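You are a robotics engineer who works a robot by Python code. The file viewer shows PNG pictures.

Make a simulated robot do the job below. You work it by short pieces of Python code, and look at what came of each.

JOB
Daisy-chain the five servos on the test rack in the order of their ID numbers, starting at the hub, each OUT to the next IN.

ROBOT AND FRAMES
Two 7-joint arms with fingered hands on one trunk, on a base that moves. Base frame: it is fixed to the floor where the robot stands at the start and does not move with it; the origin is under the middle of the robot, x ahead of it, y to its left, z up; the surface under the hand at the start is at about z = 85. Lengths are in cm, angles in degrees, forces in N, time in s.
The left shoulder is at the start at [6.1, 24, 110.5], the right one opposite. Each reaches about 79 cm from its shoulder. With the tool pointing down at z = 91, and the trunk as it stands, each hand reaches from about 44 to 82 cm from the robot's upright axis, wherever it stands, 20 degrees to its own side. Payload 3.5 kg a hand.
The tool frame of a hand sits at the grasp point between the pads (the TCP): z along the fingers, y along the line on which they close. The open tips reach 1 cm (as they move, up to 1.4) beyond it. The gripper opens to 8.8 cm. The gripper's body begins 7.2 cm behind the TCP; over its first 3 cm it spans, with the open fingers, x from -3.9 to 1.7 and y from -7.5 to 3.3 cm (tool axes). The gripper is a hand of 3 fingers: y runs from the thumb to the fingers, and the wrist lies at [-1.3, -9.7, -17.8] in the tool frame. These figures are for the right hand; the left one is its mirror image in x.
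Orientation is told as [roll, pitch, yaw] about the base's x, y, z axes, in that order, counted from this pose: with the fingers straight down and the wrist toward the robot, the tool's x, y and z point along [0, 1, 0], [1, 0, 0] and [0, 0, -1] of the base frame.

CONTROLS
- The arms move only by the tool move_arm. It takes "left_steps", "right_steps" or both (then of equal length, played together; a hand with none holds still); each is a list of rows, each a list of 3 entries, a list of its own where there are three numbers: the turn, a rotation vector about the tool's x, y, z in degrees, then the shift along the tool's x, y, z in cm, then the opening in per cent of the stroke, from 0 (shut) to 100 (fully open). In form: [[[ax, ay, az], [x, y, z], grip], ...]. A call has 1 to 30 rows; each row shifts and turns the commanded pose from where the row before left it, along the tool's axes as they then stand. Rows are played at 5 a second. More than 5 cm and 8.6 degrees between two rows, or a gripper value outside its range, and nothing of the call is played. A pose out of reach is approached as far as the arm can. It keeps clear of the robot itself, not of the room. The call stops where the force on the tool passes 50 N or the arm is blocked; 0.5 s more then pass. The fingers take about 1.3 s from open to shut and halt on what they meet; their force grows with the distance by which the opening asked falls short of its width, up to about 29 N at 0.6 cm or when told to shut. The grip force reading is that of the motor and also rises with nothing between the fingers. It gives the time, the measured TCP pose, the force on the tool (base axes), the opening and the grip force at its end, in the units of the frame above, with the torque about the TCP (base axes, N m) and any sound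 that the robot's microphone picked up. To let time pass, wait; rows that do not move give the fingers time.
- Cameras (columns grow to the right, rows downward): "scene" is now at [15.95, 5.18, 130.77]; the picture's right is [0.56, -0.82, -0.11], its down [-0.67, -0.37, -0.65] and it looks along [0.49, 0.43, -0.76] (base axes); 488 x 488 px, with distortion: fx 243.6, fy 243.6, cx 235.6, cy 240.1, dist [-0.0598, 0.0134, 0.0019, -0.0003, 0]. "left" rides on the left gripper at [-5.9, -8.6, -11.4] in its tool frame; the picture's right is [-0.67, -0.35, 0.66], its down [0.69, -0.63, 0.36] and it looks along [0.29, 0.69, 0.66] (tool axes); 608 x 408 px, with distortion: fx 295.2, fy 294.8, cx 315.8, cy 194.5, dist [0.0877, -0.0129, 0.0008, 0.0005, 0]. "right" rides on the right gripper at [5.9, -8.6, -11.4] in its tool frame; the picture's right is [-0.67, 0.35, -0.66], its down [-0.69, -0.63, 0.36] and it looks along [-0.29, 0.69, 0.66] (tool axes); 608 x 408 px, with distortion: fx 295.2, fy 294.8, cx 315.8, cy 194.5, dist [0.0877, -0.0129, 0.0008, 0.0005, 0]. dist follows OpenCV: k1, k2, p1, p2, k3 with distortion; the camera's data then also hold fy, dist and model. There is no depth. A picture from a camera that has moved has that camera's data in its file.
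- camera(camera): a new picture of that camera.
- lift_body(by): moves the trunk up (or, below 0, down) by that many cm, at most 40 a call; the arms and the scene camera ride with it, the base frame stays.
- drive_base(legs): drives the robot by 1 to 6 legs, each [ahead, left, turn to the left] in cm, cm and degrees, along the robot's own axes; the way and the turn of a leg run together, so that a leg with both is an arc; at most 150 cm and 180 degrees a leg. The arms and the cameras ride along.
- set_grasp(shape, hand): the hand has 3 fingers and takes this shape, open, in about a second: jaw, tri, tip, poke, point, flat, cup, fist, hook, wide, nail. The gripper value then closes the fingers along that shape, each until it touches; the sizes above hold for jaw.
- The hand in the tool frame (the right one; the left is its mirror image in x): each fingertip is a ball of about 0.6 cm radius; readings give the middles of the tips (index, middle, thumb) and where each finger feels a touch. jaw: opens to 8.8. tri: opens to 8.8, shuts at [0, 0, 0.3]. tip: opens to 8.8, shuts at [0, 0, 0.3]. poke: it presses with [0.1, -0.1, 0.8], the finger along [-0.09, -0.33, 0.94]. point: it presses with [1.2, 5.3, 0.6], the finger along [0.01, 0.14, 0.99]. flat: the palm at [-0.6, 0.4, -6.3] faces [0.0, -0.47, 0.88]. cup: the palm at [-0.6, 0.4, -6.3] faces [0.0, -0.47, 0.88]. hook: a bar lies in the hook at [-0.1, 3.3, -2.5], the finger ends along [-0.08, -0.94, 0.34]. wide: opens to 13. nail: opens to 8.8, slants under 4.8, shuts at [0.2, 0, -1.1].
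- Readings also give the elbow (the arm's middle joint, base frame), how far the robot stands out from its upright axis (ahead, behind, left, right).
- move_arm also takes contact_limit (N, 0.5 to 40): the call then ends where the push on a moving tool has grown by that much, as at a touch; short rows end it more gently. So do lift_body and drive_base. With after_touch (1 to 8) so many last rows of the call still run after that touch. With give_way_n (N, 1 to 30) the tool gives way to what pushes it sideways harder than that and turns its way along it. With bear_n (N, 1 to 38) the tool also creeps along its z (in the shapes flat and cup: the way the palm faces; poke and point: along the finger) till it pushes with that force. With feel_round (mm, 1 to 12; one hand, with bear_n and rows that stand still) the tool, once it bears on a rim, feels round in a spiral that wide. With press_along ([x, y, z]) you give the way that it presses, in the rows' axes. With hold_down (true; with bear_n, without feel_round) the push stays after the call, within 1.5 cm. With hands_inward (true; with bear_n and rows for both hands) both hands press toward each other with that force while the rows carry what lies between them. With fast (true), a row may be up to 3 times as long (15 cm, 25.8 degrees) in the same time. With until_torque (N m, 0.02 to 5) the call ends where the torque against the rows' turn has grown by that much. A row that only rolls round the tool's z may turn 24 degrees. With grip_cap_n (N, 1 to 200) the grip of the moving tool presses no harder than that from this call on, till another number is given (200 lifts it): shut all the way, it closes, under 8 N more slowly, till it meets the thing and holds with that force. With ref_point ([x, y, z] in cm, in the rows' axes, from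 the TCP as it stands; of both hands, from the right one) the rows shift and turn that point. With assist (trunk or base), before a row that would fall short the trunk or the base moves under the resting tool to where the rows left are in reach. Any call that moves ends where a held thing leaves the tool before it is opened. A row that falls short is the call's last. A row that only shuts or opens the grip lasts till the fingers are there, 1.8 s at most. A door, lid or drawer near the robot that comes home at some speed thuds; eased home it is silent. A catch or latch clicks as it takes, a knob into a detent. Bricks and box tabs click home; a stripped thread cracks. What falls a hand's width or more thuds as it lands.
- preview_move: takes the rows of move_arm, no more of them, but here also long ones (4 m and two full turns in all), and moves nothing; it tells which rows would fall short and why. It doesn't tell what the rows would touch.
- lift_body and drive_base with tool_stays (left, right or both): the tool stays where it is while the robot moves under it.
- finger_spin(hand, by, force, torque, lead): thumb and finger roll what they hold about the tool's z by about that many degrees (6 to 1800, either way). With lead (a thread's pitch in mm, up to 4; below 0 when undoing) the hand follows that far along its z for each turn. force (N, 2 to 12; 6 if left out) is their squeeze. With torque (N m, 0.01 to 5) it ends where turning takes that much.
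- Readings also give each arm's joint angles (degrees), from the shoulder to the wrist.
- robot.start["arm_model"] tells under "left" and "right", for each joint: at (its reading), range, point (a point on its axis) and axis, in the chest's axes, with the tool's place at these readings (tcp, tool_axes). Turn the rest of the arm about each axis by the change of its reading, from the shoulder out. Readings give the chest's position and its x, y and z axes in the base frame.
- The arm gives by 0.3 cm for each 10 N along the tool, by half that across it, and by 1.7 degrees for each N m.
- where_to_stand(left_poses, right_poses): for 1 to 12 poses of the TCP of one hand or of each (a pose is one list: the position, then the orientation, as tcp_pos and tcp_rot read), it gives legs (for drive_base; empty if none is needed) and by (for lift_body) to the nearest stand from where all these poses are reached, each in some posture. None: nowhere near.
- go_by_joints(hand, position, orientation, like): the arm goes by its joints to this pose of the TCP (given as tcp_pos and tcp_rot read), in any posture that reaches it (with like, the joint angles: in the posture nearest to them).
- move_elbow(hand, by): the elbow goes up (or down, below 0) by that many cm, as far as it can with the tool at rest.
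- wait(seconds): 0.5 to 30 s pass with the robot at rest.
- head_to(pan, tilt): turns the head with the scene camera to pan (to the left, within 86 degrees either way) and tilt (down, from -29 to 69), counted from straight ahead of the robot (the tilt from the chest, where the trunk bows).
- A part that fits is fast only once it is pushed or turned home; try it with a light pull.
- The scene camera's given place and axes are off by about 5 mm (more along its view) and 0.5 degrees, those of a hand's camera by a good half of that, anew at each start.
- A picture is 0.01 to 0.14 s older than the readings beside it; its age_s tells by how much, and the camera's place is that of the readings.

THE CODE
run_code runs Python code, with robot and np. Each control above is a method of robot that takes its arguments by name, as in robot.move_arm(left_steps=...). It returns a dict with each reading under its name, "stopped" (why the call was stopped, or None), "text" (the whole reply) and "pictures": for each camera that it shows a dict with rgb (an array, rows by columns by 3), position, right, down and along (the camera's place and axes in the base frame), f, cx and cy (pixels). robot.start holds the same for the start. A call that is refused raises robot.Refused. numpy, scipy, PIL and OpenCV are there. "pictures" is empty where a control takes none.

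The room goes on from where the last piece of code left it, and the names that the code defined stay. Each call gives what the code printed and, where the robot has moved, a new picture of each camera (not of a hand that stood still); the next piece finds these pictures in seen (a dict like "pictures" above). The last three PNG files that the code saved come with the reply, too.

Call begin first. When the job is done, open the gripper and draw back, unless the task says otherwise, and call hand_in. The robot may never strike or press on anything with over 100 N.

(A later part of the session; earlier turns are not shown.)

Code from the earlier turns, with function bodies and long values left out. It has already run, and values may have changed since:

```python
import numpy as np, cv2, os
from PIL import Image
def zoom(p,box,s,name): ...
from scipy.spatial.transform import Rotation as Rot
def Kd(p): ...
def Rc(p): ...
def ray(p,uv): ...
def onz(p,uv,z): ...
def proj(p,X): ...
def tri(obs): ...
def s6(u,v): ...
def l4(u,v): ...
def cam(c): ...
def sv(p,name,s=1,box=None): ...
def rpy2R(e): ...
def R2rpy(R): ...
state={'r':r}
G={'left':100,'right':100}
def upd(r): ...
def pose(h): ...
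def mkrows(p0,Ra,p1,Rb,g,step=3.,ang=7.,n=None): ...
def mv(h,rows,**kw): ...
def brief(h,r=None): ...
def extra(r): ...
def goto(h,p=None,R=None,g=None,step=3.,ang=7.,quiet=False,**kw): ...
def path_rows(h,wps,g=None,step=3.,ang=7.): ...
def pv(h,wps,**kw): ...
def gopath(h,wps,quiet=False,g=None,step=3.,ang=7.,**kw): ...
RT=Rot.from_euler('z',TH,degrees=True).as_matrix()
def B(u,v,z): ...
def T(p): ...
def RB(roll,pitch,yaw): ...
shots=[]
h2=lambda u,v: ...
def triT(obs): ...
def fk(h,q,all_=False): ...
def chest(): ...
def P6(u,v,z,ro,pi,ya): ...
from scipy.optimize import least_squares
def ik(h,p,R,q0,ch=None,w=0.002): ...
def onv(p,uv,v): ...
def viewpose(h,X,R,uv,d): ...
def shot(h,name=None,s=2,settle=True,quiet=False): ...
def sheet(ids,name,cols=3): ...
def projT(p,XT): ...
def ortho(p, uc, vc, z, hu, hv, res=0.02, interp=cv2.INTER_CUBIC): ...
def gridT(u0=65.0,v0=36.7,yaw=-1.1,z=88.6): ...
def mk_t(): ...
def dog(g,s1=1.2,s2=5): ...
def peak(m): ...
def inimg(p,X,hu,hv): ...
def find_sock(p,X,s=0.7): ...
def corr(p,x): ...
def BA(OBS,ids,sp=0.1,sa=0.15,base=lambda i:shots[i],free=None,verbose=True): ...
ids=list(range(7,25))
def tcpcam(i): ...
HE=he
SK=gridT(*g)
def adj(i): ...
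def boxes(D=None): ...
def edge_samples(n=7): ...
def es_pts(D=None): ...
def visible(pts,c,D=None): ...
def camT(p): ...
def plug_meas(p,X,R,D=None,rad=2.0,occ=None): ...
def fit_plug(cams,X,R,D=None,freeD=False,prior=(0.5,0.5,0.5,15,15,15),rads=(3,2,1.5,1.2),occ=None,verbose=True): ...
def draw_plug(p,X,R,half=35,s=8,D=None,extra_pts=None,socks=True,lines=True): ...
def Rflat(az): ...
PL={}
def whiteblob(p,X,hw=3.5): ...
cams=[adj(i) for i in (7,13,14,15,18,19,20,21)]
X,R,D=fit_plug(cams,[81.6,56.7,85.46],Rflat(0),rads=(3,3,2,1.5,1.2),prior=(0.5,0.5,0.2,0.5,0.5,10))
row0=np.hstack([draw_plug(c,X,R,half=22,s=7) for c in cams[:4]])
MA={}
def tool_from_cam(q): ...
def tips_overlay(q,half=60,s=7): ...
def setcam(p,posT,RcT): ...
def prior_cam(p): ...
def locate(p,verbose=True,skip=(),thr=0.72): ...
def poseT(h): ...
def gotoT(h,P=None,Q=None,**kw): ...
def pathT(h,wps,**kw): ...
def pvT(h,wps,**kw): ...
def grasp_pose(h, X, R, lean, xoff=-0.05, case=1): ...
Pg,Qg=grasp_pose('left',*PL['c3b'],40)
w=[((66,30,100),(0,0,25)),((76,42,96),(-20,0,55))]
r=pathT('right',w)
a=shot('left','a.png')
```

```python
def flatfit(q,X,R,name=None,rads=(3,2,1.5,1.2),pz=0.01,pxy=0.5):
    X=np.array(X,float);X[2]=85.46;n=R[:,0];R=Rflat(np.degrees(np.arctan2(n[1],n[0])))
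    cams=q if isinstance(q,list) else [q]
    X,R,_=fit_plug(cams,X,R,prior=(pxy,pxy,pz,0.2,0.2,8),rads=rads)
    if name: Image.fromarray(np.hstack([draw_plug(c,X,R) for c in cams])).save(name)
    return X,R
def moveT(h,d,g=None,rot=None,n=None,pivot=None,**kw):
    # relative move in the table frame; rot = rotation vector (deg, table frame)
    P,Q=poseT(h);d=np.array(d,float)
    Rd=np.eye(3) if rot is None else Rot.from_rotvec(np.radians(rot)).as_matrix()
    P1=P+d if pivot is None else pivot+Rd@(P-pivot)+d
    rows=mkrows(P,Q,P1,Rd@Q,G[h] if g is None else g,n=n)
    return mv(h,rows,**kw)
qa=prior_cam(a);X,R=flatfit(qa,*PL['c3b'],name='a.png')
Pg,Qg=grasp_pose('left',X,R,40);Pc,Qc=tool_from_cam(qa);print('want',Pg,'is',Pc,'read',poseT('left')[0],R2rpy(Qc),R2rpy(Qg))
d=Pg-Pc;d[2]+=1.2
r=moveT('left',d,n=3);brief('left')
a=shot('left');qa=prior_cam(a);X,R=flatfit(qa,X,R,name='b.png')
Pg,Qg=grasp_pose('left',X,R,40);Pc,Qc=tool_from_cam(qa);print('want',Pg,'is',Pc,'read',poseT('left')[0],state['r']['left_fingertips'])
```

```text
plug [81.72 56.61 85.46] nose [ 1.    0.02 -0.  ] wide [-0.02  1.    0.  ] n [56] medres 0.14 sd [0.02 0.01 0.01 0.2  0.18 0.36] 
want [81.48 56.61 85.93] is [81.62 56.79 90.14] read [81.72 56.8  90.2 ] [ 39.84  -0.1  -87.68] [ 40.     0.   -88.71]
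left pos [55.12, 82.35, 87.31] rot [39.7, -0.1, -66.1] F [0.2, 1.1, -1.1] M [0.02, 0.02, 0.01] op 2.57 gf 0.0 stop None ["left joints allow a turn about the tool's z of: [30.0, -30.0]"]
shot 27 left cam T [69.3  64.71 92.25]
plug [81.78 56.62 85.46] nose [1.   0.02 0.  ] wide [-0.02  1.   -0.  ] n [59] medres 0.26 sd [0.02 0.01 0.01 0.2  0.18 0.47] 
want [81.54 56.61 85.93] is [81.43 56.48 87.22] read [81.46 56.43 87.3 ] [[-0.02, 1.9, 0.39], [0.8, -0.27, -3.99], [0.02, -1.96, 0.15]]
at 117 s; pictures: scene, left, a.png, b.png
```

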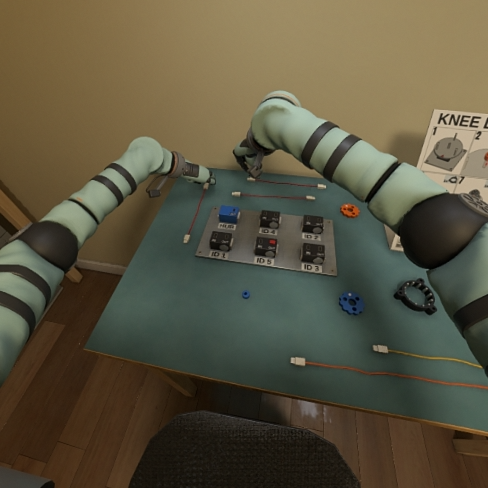

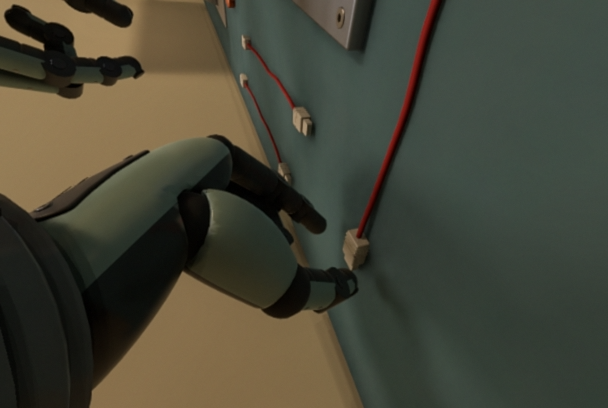

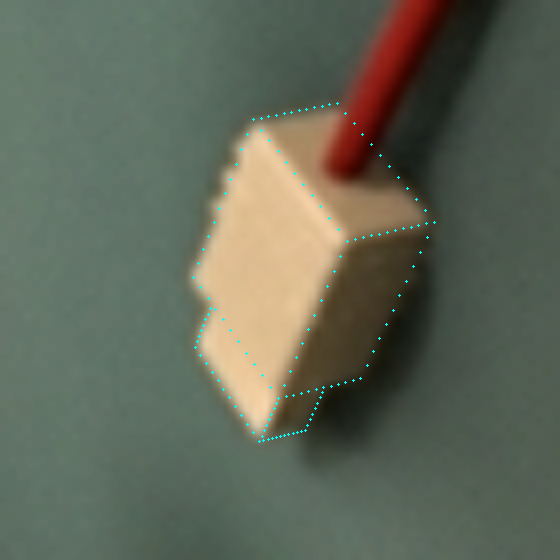

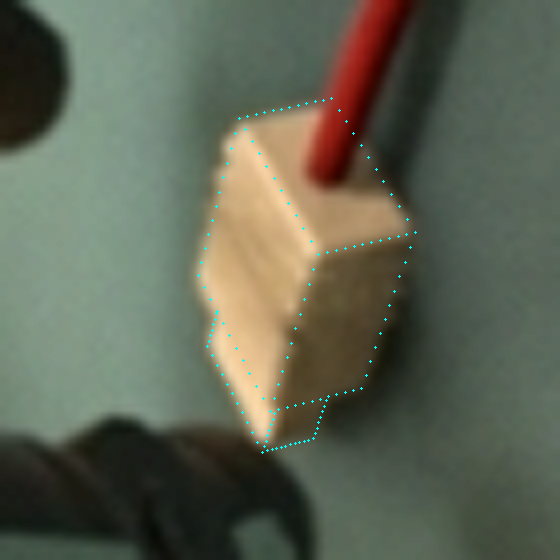

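```python
def hand(h):
    r=state['r'];P,Q=poseT(h);print(h,'T',P,'rpy',R2rpy(Q),'F',T(r[h+'_force']),'M',T(r[h+'_moment']),'op',r[h+'_opening'],'gf',r[h+'_gripper_force'],'tips',[r[h+'_fingertips'][k] for k in(0,2)],'stop',r['stopped'],[l for l in extra(r) if 'joints allow' not in l])
r=moveT('left',[0.08,0.1,-0.8],n=2);hand('left')
r=moveT('left',[0,0,-1.0],n=10,contact_limit=2.5);hand('left')
r=upd(robot.wait(seconds=0.6));hand('left')
a=shot('left');b=shot('right')
sv(a,'a.png',6,(270,180,400,320));sv(b,'b.png',8,(210,50,320,150))
```

```text
left T [81.59 56.64 86.44] rpy [ 39.8  -0.1 -87.7] F [ 0.41  0.48 -0.9 ] M [-0.03  0.    0.01] op 2.57 gf 0.1 tips [[-0.02, 1.9, 0.39], [0.02, -1.96, 0.15]] stop None []
left T [81.54 56.61 85.95] rpy [ 39.8  -0.1 -87.7] F [-0.32  0.56  1.2 ] M [-0.03  0.01  0.01] op 2.57 gf 0.0 tips [[-0.02, 1.9, 0.39], [0.02, -1.96, 0.15]] stop stopped in row 7 (left hand): the force on the tool changed by as much as was asked; the commanded pose now lies on the row's line, as far along as the tool got ['left_touch: [[-0.25, 2.08, 1.01], -, -]', "stopped in row 7 (left hand): the force on the tool changed by as much as was asked; the commanded pose now lies on the row's line, as far along as the tool got"]
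left T [81.55 56.6  85.95] rpy [ 39.8  -0.1 -87.7] F [0.04 0.09 2.2 ] M [-0.04 -0.01  0.02] op 2.57 gf 0.0 tips [[-0.02, 1.9, 0.39], [0.02, -1.96, 0.15]] stop None ['left_mean force: [0.03, -0.32, 1.49]', 'left_touch: [[-0.24, 2.05, 1.04], -, -]', 'right_mean force: [0.19, 0.46, 0.29]']
shot 28 left cam T [69.42 64.84 91.  ]
shot 29 right cam T [ 63.51  40.62 104.39]
at 121 s; pictures: scene, left, a.png, b.png
```

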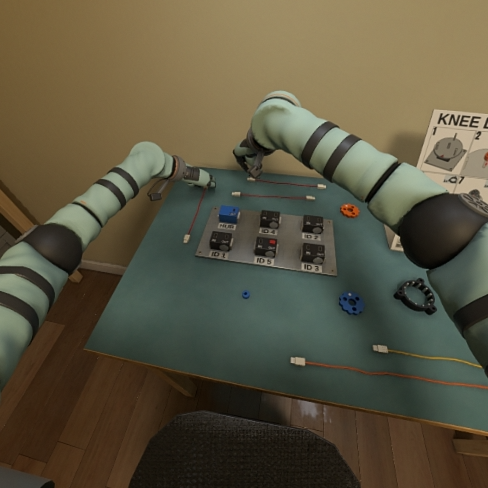

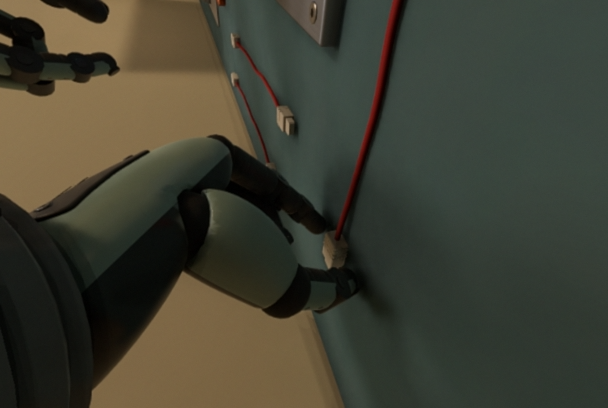

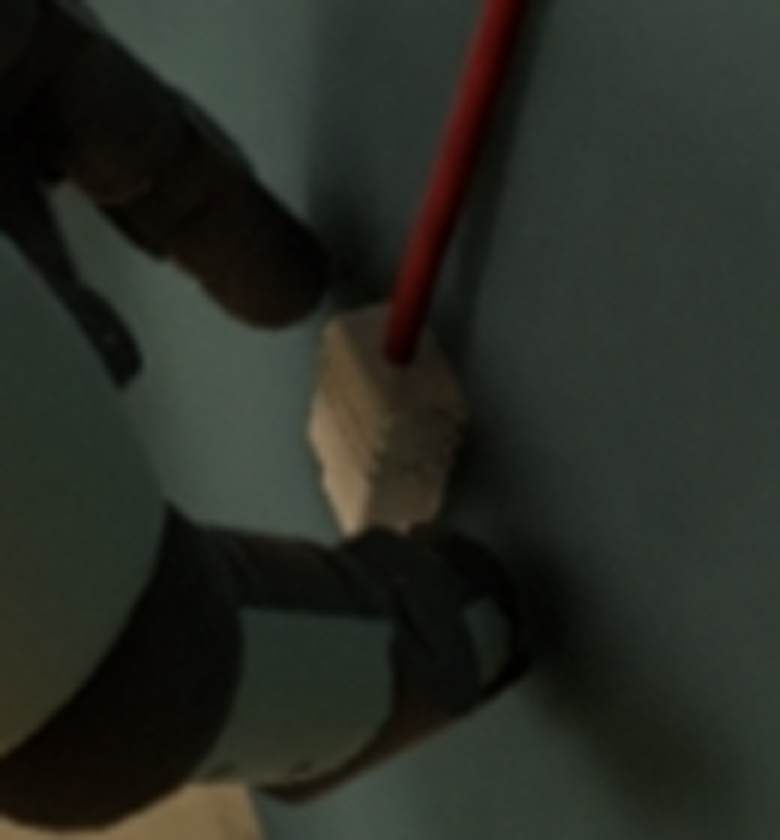

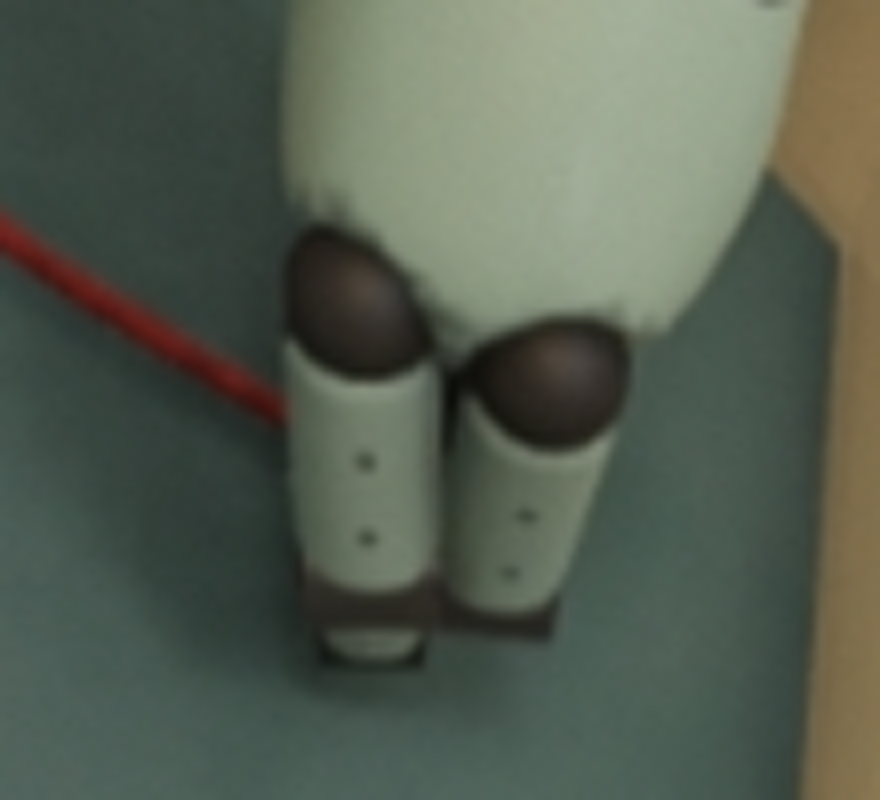

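```python
Z=[0,0,0]
r=mv('left',[[Z,Z,19]]*3);hand('left')
r=mv('left',[[Z,Z,0]]*4,grip_cap_n=12);hand('left')
a=shot('left');sv(a,'a.png',6,(270,180,400,320));hand('left')
```

```text
left T [81.67 56.41 85.86] rpy [ 39.8  -0.1 -87.7] F [ 0.11 -0.26  1.5 ] M [0.01 0.01 0.01] op 1.82 gf 0.1 tips [[0.04, 1.74, 0.32], [0.05, -1.6, 0.27]] stop stopped in row 2 (left hand): the held thing left the tool; the commanded pose is now the measured one ['left_mean force: [-0.1, -0.02, 1.05]', 'left_touch: [-, -, [-0.28, -1.91, 0.98]]', 'right_mean force: [-0.02, -0.2, -0.02]', 'stopped in row 2 (left hand): the held thing left the tool; the commanded pose is now the measured one']
left T [81.66 56.41 85.9 ] rpy [ 39.9  -0.2 -87.8] F [ 0.41 -1.13  2.  ] M [-0.03 -0.01 -0.01] op 0.38 gf 11.9 tips [[0.02, 0.89, 0.4], [0.03, -0.93, 0.37]] stop None ['left_mean force: [0.35, -0.53, 2.23]', 'left_touch: [[-0.09, 0.72, 0.51], -, [0.02, -0.62, 0.27]]', 'right_mean force: [-0.23, 0.08, 0.16]']
shot 30 left cam T [69.34 64.72 90.94]
left T [81.66 56.41 85.9 ] rpy [ 39.9  -0.2 -87.8] F [-0.42 -0.8   2.4 ] M [-0.05 -0.01  0.  ] op 0.38 gf 11.8 tips [[-0.05, 1.05, 0.39], [0.03, -0.93, 0.37]] stop None ['left_mean force: [0.34, -0.55, 2.54]', 'left_touch: [[-0.07, 0.72, 0.44], -, [0.04, -0.57, 0.31]]', 'right_mean force: [0.23, 0.1, -0.03]']
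at 125 s; pictures: scene, left, a.png
```

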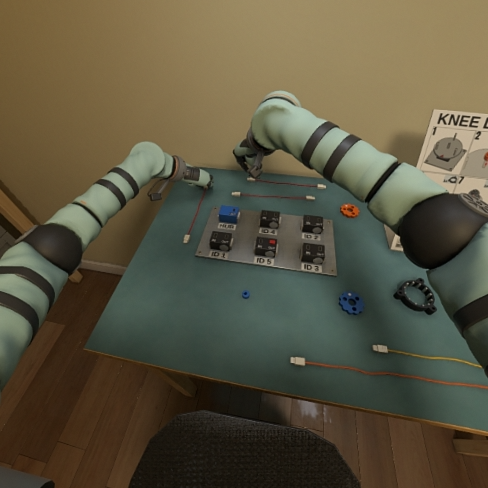

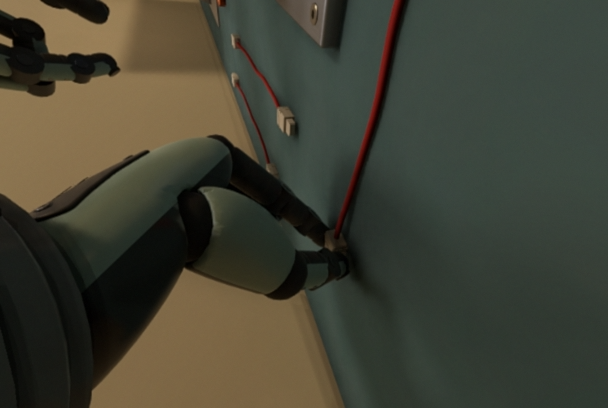

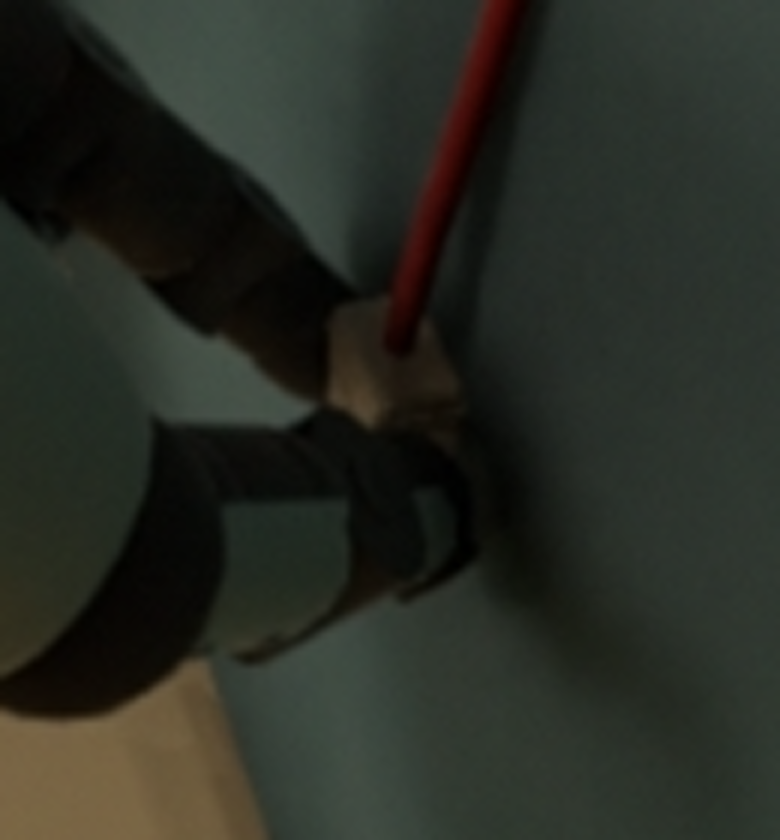

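```python
r=moveT('left',[-0.5,0,1.5],n=4);hand('left')
r=moveT('left',[-1.5,0,3],n=4);hand('left')
a=shot('left');b=shot('right');hand('left')
sv(a,'a.png',6,(270,180,400,320));sv(b,'b.png',2)
```

```text
left T [81.07 56.59 87.44] rpy [ 39.8  -0.2 -87.6] F [0.2  0.24 0.5 ] M [-0.01 -0.04  0.03] op 0.38 gf 5.0 tips [[-0.05, 1.05, 0.39], [0.04, -0.97, 0.28]] stop None ['left_touch: [[0.01, 0.59, 0.34], -, [0.0, -0.58, 0.26]]']
left T [79.51 56.71 90.59] rpy [ 39.8  -0.1 -87.7] F [-0.5  -0.45 -0.3 ] M [-0.   -0.01  0.02] op 0.38 gf 5.1 tips [[-0.05, 1.05, 0.39], [0.04, -0.97, 0.28]] stop None ['left_touch: [[0.01, 0.61, 0.43], -, [-0.04, -0.62, 0.25]]']
shot 31 left cam T [67.33 64.81 95.63]
shot 32 right cam T [ 63.51  40.64 104.39]
left T [79.48 56.67 90.58] rpy [ 39.8  -0.1 -87.7] F [ 0.15 -0.17 -0.3 ] M [ 0.02 -0.03 -0.03] op 0.38 gf 5.4 tips [[-0.05, 1.05, 0.39], [0.04, -0.97, 0.28]] stop None ['left_mean force: [-0.11, 0.2, 0.11]', 'left_touch: [[0.03, 0.59, 0.38], -, [0.0, -0.54, 0.34]]', 'right_mean force: [0.13, 0.22, -0.32]']
at 128 s; pictures: scene, left, a.png, b.png
```

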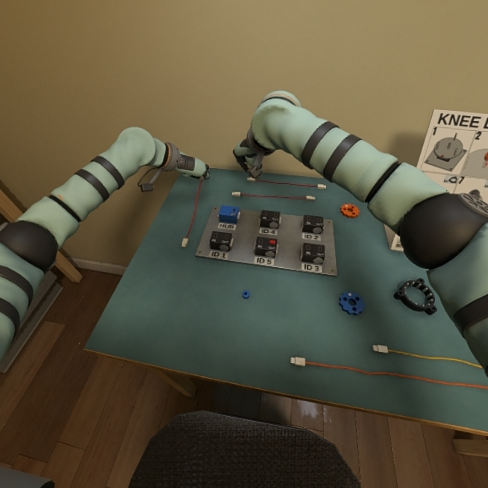

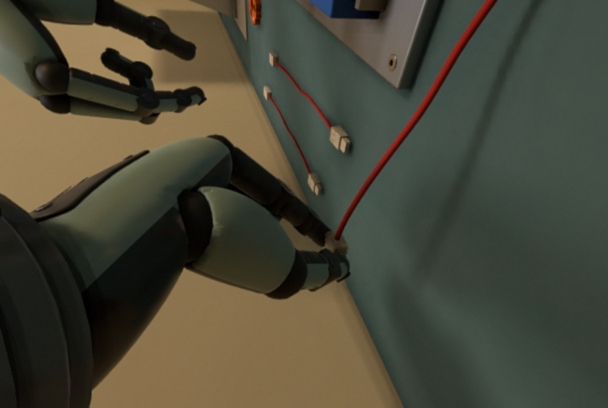

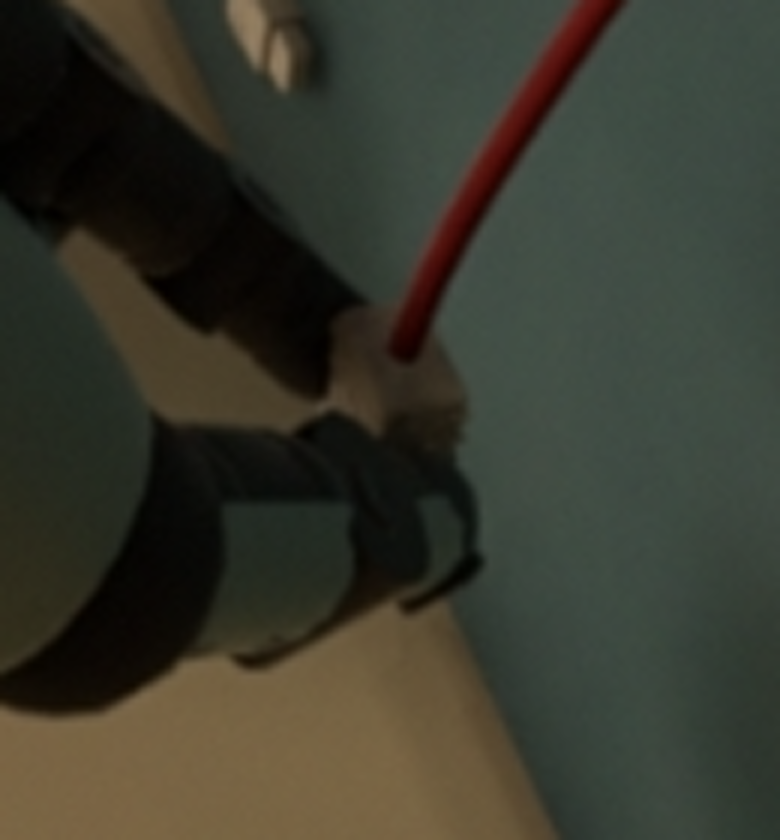

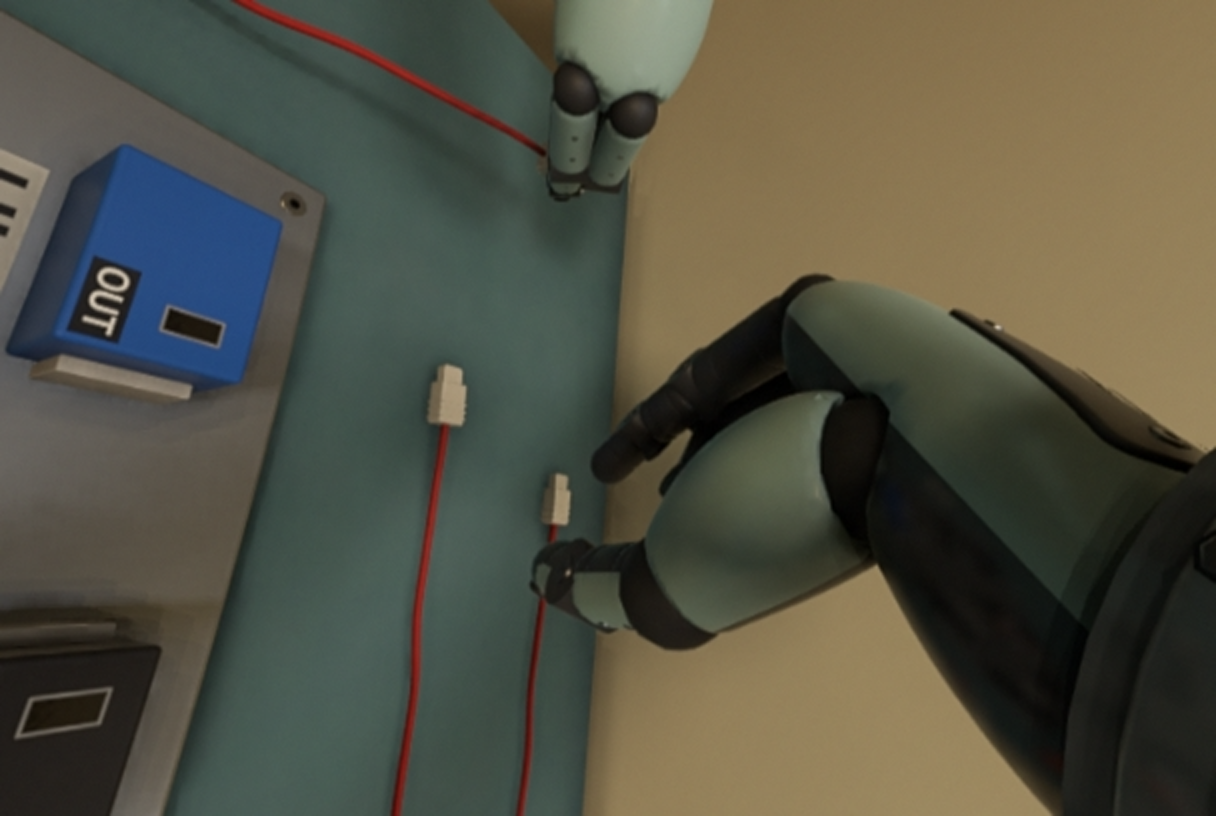

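```python
r=pathT('right',[((66,30,101),(0,0,30))])
r=moveT('left',[-4,0,10],n=10);hand('left')
a=shot('left');b=shot('right');c=shot('scene')
sv(a,'a.png',6,(270,180,400,320));sv(b,'b.png',2);sv(c,'c.png',4,(100,80,340,300))
```

```text
right pos [50.57, 51.9, 100.96] rot [0.1, -0.3, 51.3] F [0.0, -0.3, 0.0] M [0.0, 0.01, -0.01] op 2.0 gf 0.0 stop None ['left_touch: [[-0.04, 0.68, 0.38], -, [-0.04, -0.64, 0.24]]', "right joints allow a turn about the tool's z of: [110.0, -110.0]"]
left T [ 75.55  56.28 100.37] rpy [ 39.8  -0.1 -87.4] F [-1.03  0.94 -0.5 ] M [-0.02 -0.02  0.05] op 0.48 gf 5.7 tips [[-0.05, 1.05, 0.39], [-0.07, -0.99, 0.25]] stop None ['left_touch: [[0.06, 0.65, 0.34], -, [-0.11, -0.57, 0.34]]']
shot 33 left cam T [ 63.31  64.61 105.42]
shot 34 right cam T [ 55.63  30.53 112.25]
shot 35 scene cam T [ 25.28  36.51 131.33]
at 134 s; pictures: scene, right, left, a.png, b.png, c.png
```

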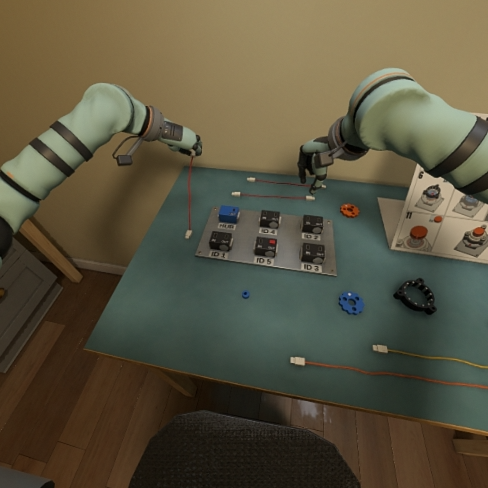

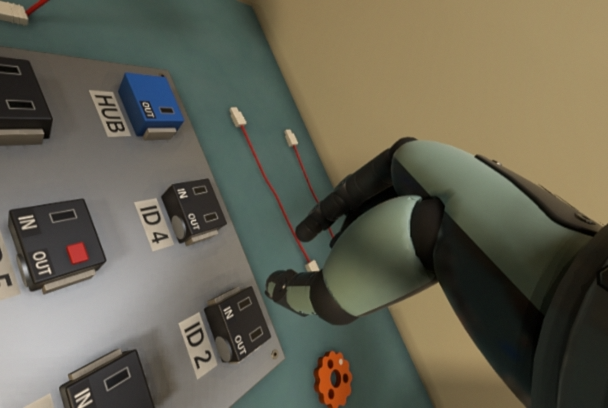

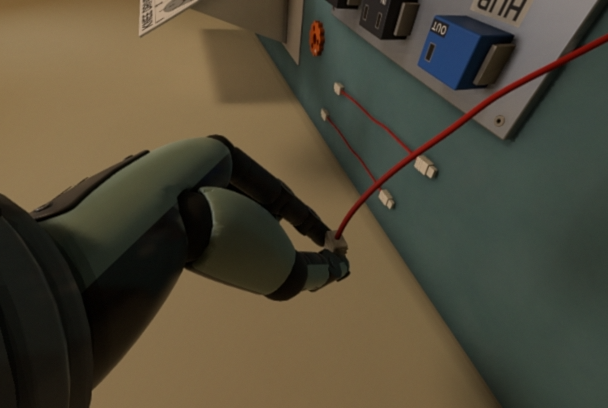

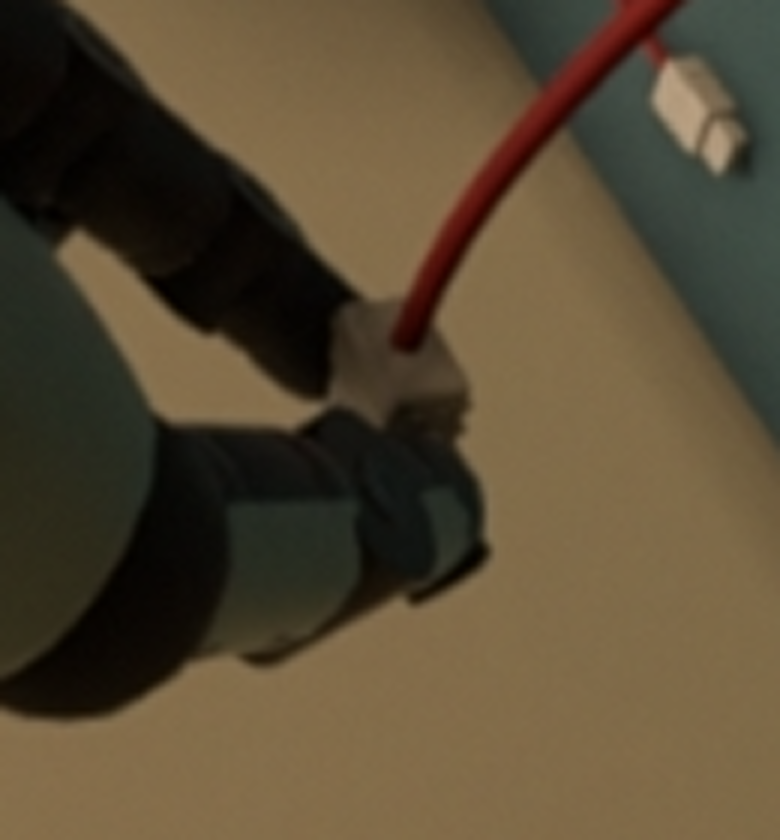

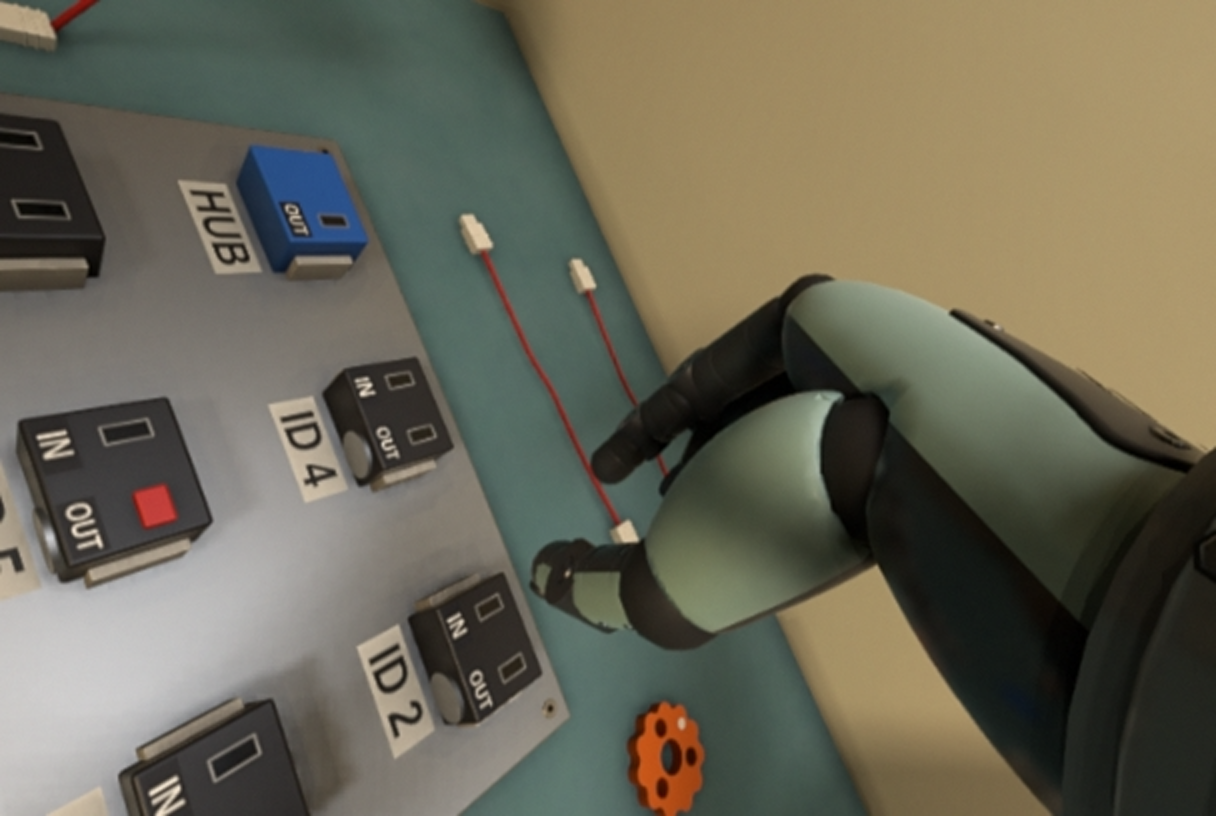

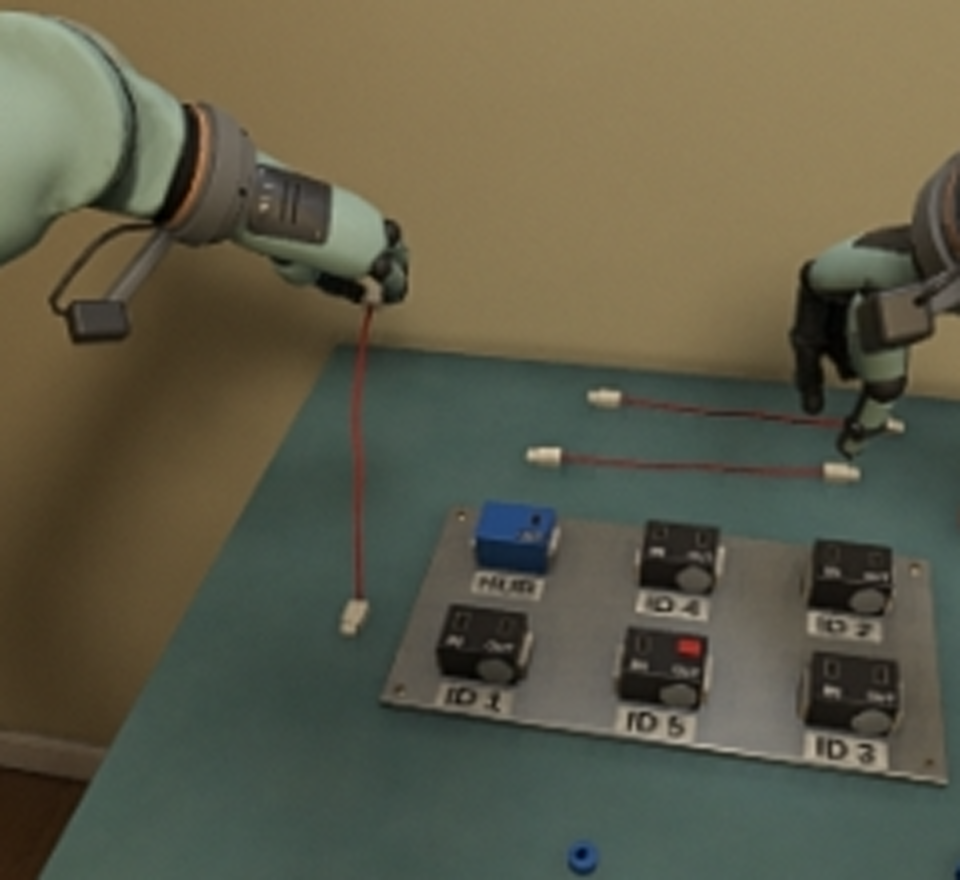

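```python
r=pathT('right',[((56,20,101),(0,0,10))])
r=moveT('left',[-6,0,9],n=10);hand('left')
w=[((60,54,112),(15,0,-40)),((54,46,112),(0,0,0))]
print(pvT('left',w))
r=pathT('left',w,step=1.5,ang=4);hand('left')
upd(robot.wait(seconds=2))
a=shot('left');b=shot('right');c=shot('scene')
sv(c,'c.png',4,(100,20,380,300))
```

```text
right pos [44.77, 39.26, 101.19] rot [0.0, 0.2, 31.7] F [-0.4, 0.5, -1.0] M [-0.04, 0.0, -0.02] op 2.0 gf 0.0 stop None ['left_touch: [[-0.05, 0.63, 0.43], -, [-0.02, -0.65, 0.33]]', "right joints allow a turn about the tool's z of: [100.0, -110.0]"]
left T [ 69.47  56.19 109.29] rpy [ 39.8  -0.1 -87.6] F [ 0.9 -1.  -0.5] M [ 0.01 -0.    0.01] op 0.5 gf 5.6 tips [[-0.05, 1.05, 0.39], [-0.01, -0.98, 0.25]] stop None ['left_touch: [[0.03, 0.62, 0.37], -, [0.05, -0.61, 0.35]]']
['every row is in reach']
left pos [33.29, 62.86, 112.25] rot [0.3, -0.2, 21.7] F [-0.1, 0.1, -0.7] M [0.0, 0.0, -0.02] op 0.53 gf 5.6 stop None ['left_touch: [[0.01, 0.56, 0.33], -, [0.0, -0.61, 0.26]]', "left joints allow a turn about the tool's z of: [110.0, -80.0]"]
left T [ 54.01  46.29 112.25] rpy [ 0.3 -0.2  0.2] F [-0.06  0.13 -0.7 ] M [ 0.    0.   -0.02] op 0.53 gf 5.6 tips [[-0.05, 1.05, 0.39], [-0.01, -0.98, 0.25]] stop None ['left_touch: [[0.01, 0.56, 0.33], -, [0.0, -0.61, 0.26]]']
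shot 36 left cam T [ 45.39  40.3  123.63]
shot 37 right cam T [ 46.41  24.46 112.59]
shot 38 scene cam T [ 25.2   36.41 131.29]
at 147 s; pictures: scene, right, left, c.png
```

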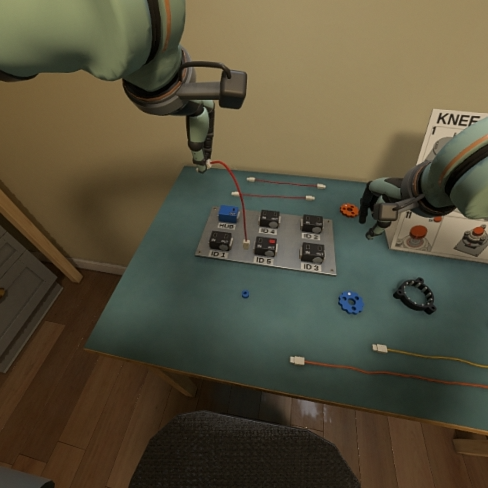

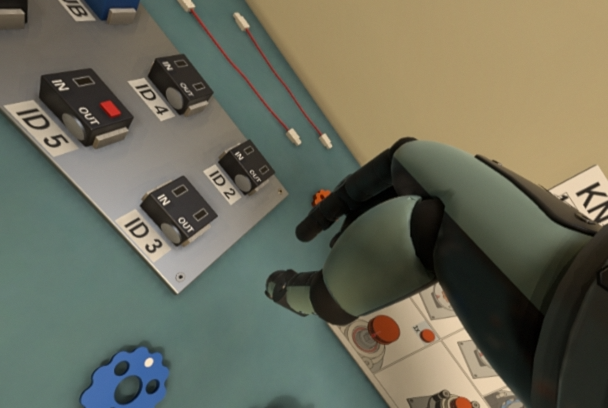

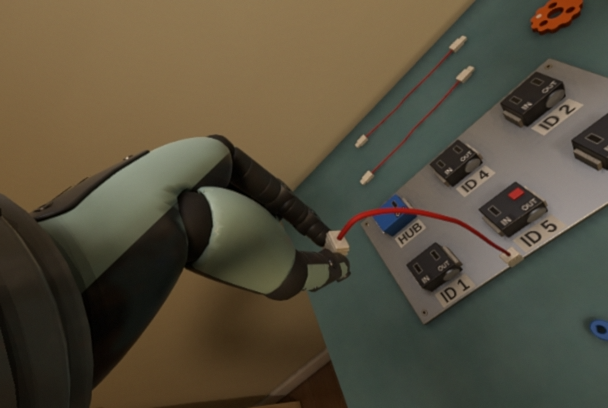

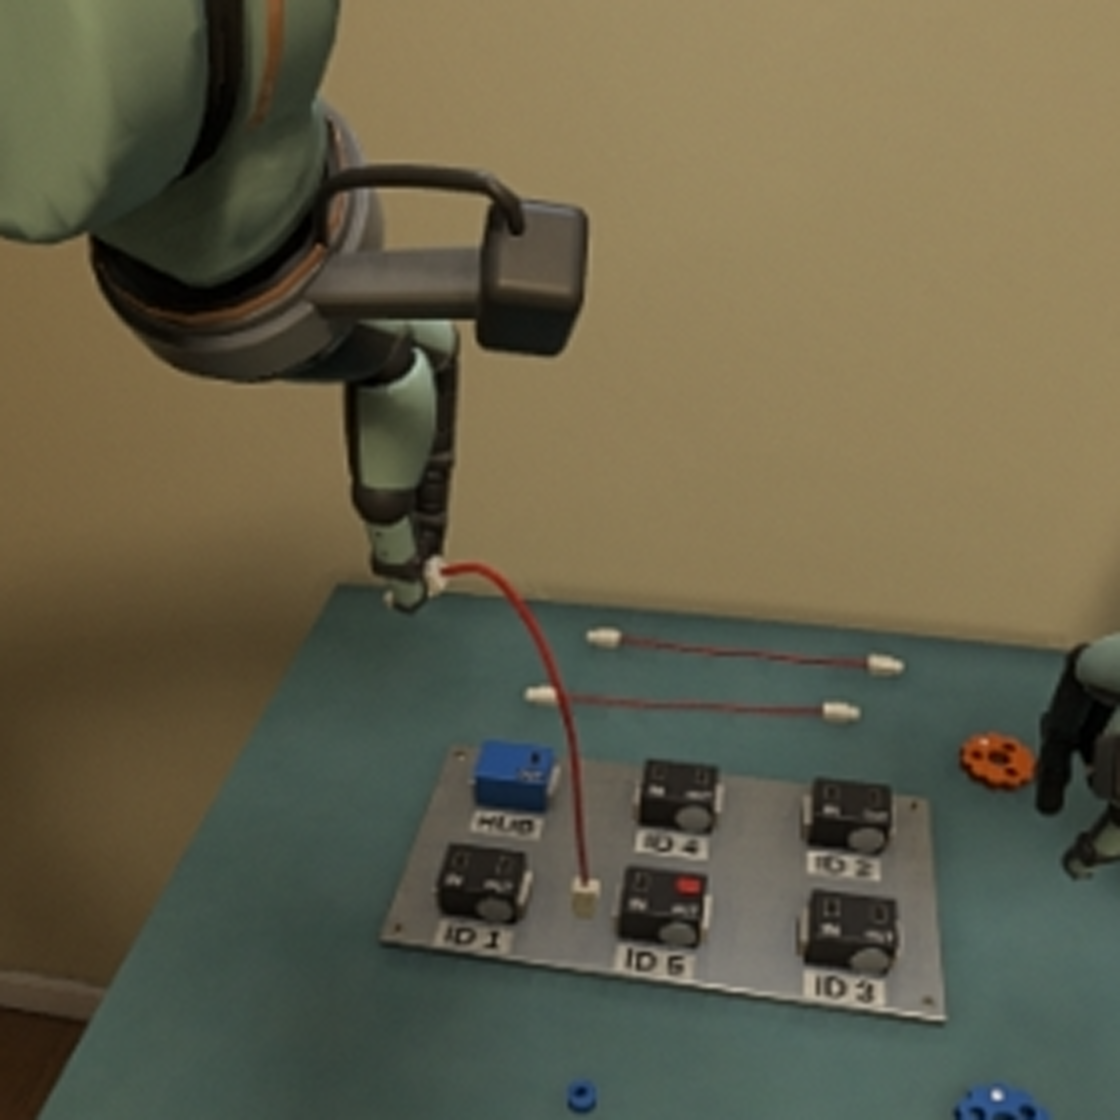

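```python
qa=locate(a)
X,e=tri([(qa,(515,258.5)),(c,(246,244.2))]);X=T(X);print(X,e)
Qr=rpy2R([35,0,0])
w=[(X+[0,-7,0],Qr)];print(pvT('right',w))
r=pathT('right',w,g=35);print(r['right_joint angles'],T(r['right_elbow']))
a=shot('left');b=shot('right','b.png');qa=locate(a);qb=locate(b)
Rv=np.array([[0,0,-1.],[1,0,0],[0,-1,0]]).T  # nose down, wide along u
print(np.linalg.det(Rv))
Image.fromarray(np.hstack([draw_plug(q,X,Rv) for q in (qa,qb)])).save('a.png')
```

```text
located 36 ['s2i', 's2o', 's5i'] rms 0.02 d [-0.    0.01  0.01] [0.02 0.01 0.03]
[53.15 40.45 96.27] [array([-2.5,  3.2]), array([ 1.7, -0.2])]
['every row is in reach']
right pos [37.1, 50.58, 96.29] rot [34.9, 0.0, 21.6] F [0.0, -1.1, 0.2] M [0.0, -0.01, 0.0] op 2.95 gf 0.1 stop None ['left_touch: [[-0.04, 0.53, 0.4], -, [0.03, -0.61, 0.29]]', "right joints allow a turn about the tool's z of: [30.0, -50.0]"]
[70.3, 54.0, -55.0, 133.4, 66.8, -84.7, 130.8] [ 40.57  -5.94 105.75]
shot 39 left cam T [ 45.39  40.32 123.62]
shot 40 right cam T [ 44.32  31.83 108.99]
located 39 ['s2o', 's5i'] rms 0.01 d [-0.01  0.08  0.03] [ 0.   -0.02  0.04]
located 40 ['s5i'] rms 0.00 d [0.06 0.03 0.06] [0.04 0.   0.  ]
1.0
at 151 s; pictures: scene, right, b.png, a.png
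```

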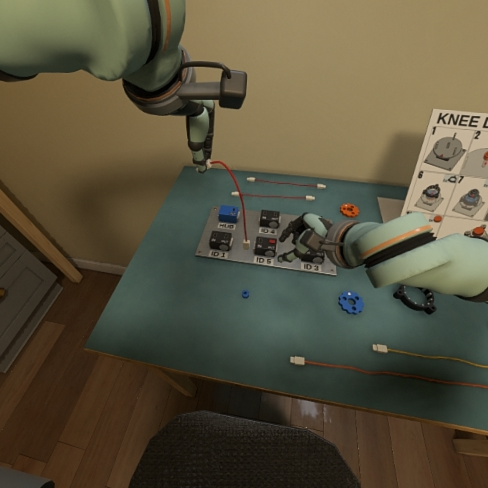

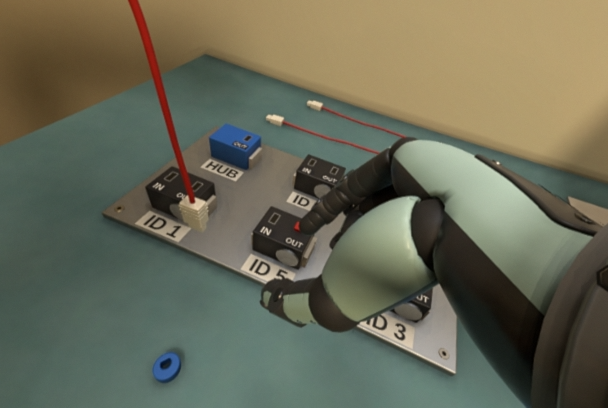

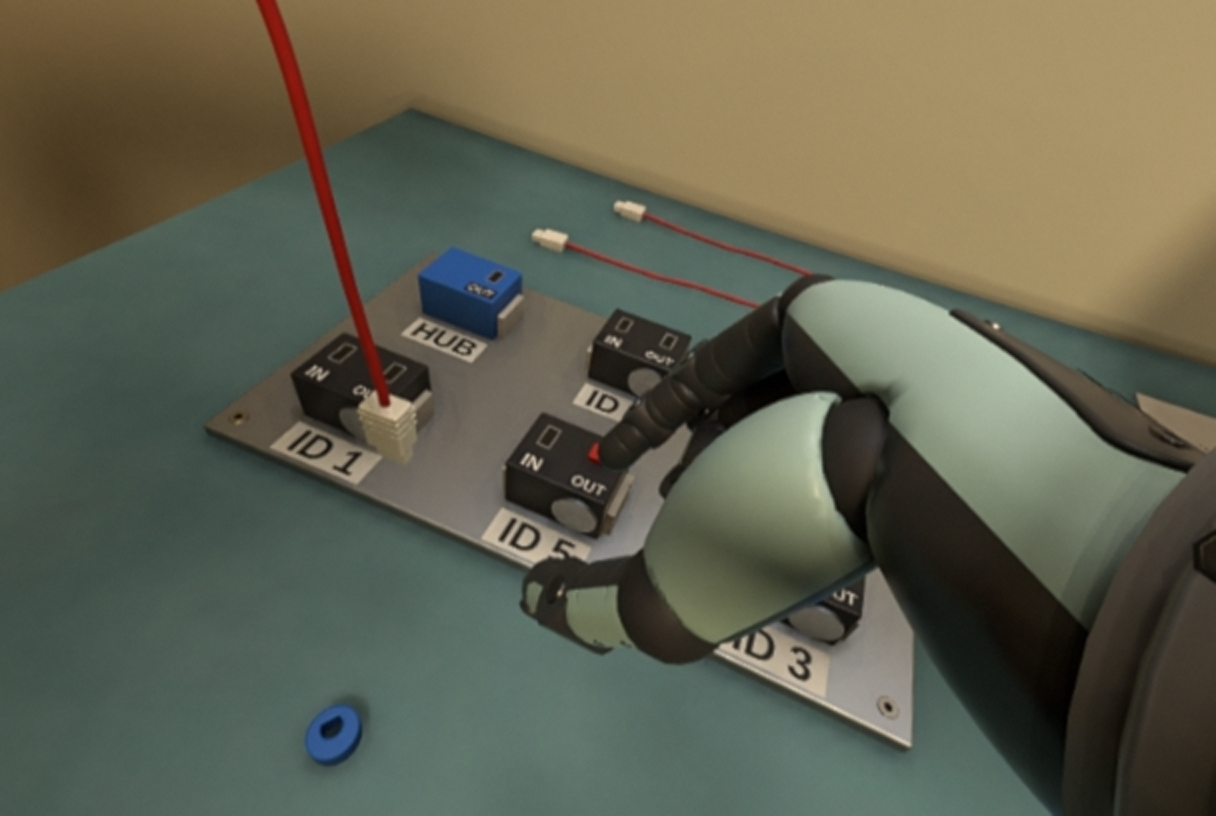

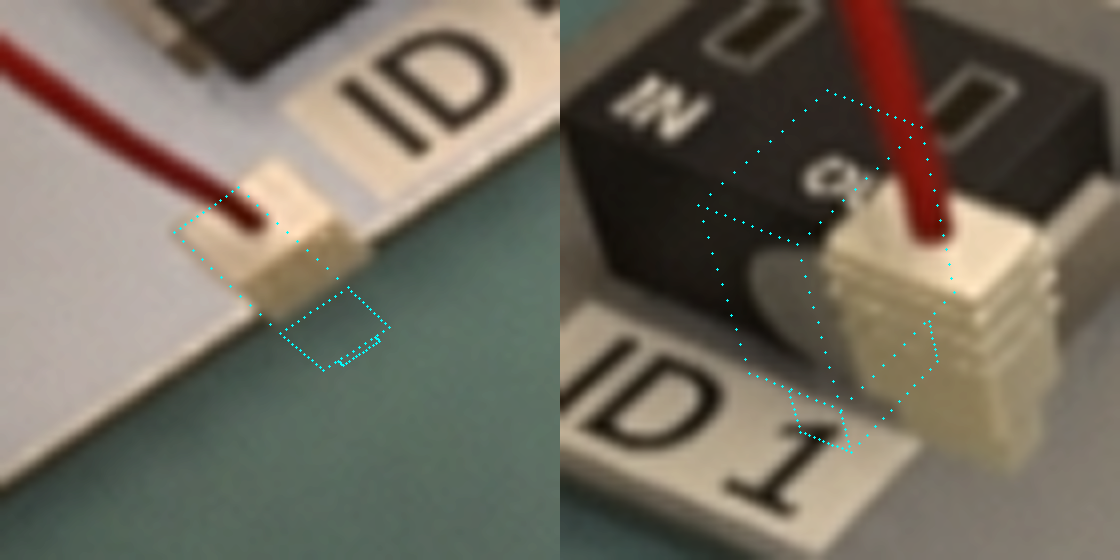

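```python
def Rhang(az): # nose down, wide axis at azimuth az
    w=np.array([np.cos(np.radians(az)),np.sin(np.radians(az)),0]);n=np.array([0,0,-1.]);return np.c_[n,w,np.cross(n,w)]
def pix(q,X,R,xy,half=35,s=8):
    c=projT(q,X+R[:,0]*0.4)[0];x0,y0=int(c[0]-half),int(c[1]-half);return ((xy[0]+.5)/s-.5+x0,(xy[1]+.5)/s-.5+y0)
Xt,e=tri([(qa,pix(qa,X,Rv,(255,222))),(qb,pix(qb,X,Rv,(932-560,238)))]);Xt=T(Xt);print(Xt,e)
XB,RBp,_=fit_plug([qa,qb],Xt-[0,0,0.83],Rhang(90),prior=(0.3,0.3,0.3,8,8,25))
ims=[draw_plug(q,XB,RBp) for q in (locate(shots[36],False),qa,qb)]
upd(robot.wait(seconds=5));b2=shot('right');ims.append(draw_plug(locate(b2),XB,RBp))
Image.fromarray(np.hstack(ims)).save('a.png')
sv(a,'b.png',5,(300,170,560,300))
```

```text
[53.79 40.23 95.91] [array([0. , 0.1]), array([ 0.1, -0.1])]
plug [53.83 40.28 95.03] nose [ 0.03  0.01 -1.  ] wide [-0.01  1.    0.01] n [29, 48] medres 0.16 sd [0.01 0.01 0.02 0.56 0.59 0.91] 
shot 41 right cam T [ 44.32  31.83 108.99]
located 41 ['s5i'] rms 0.00 d [0.06 0.03 0.05] [0.04 0.   0.  ]
at 156 s; pictures: scene, b.png
```

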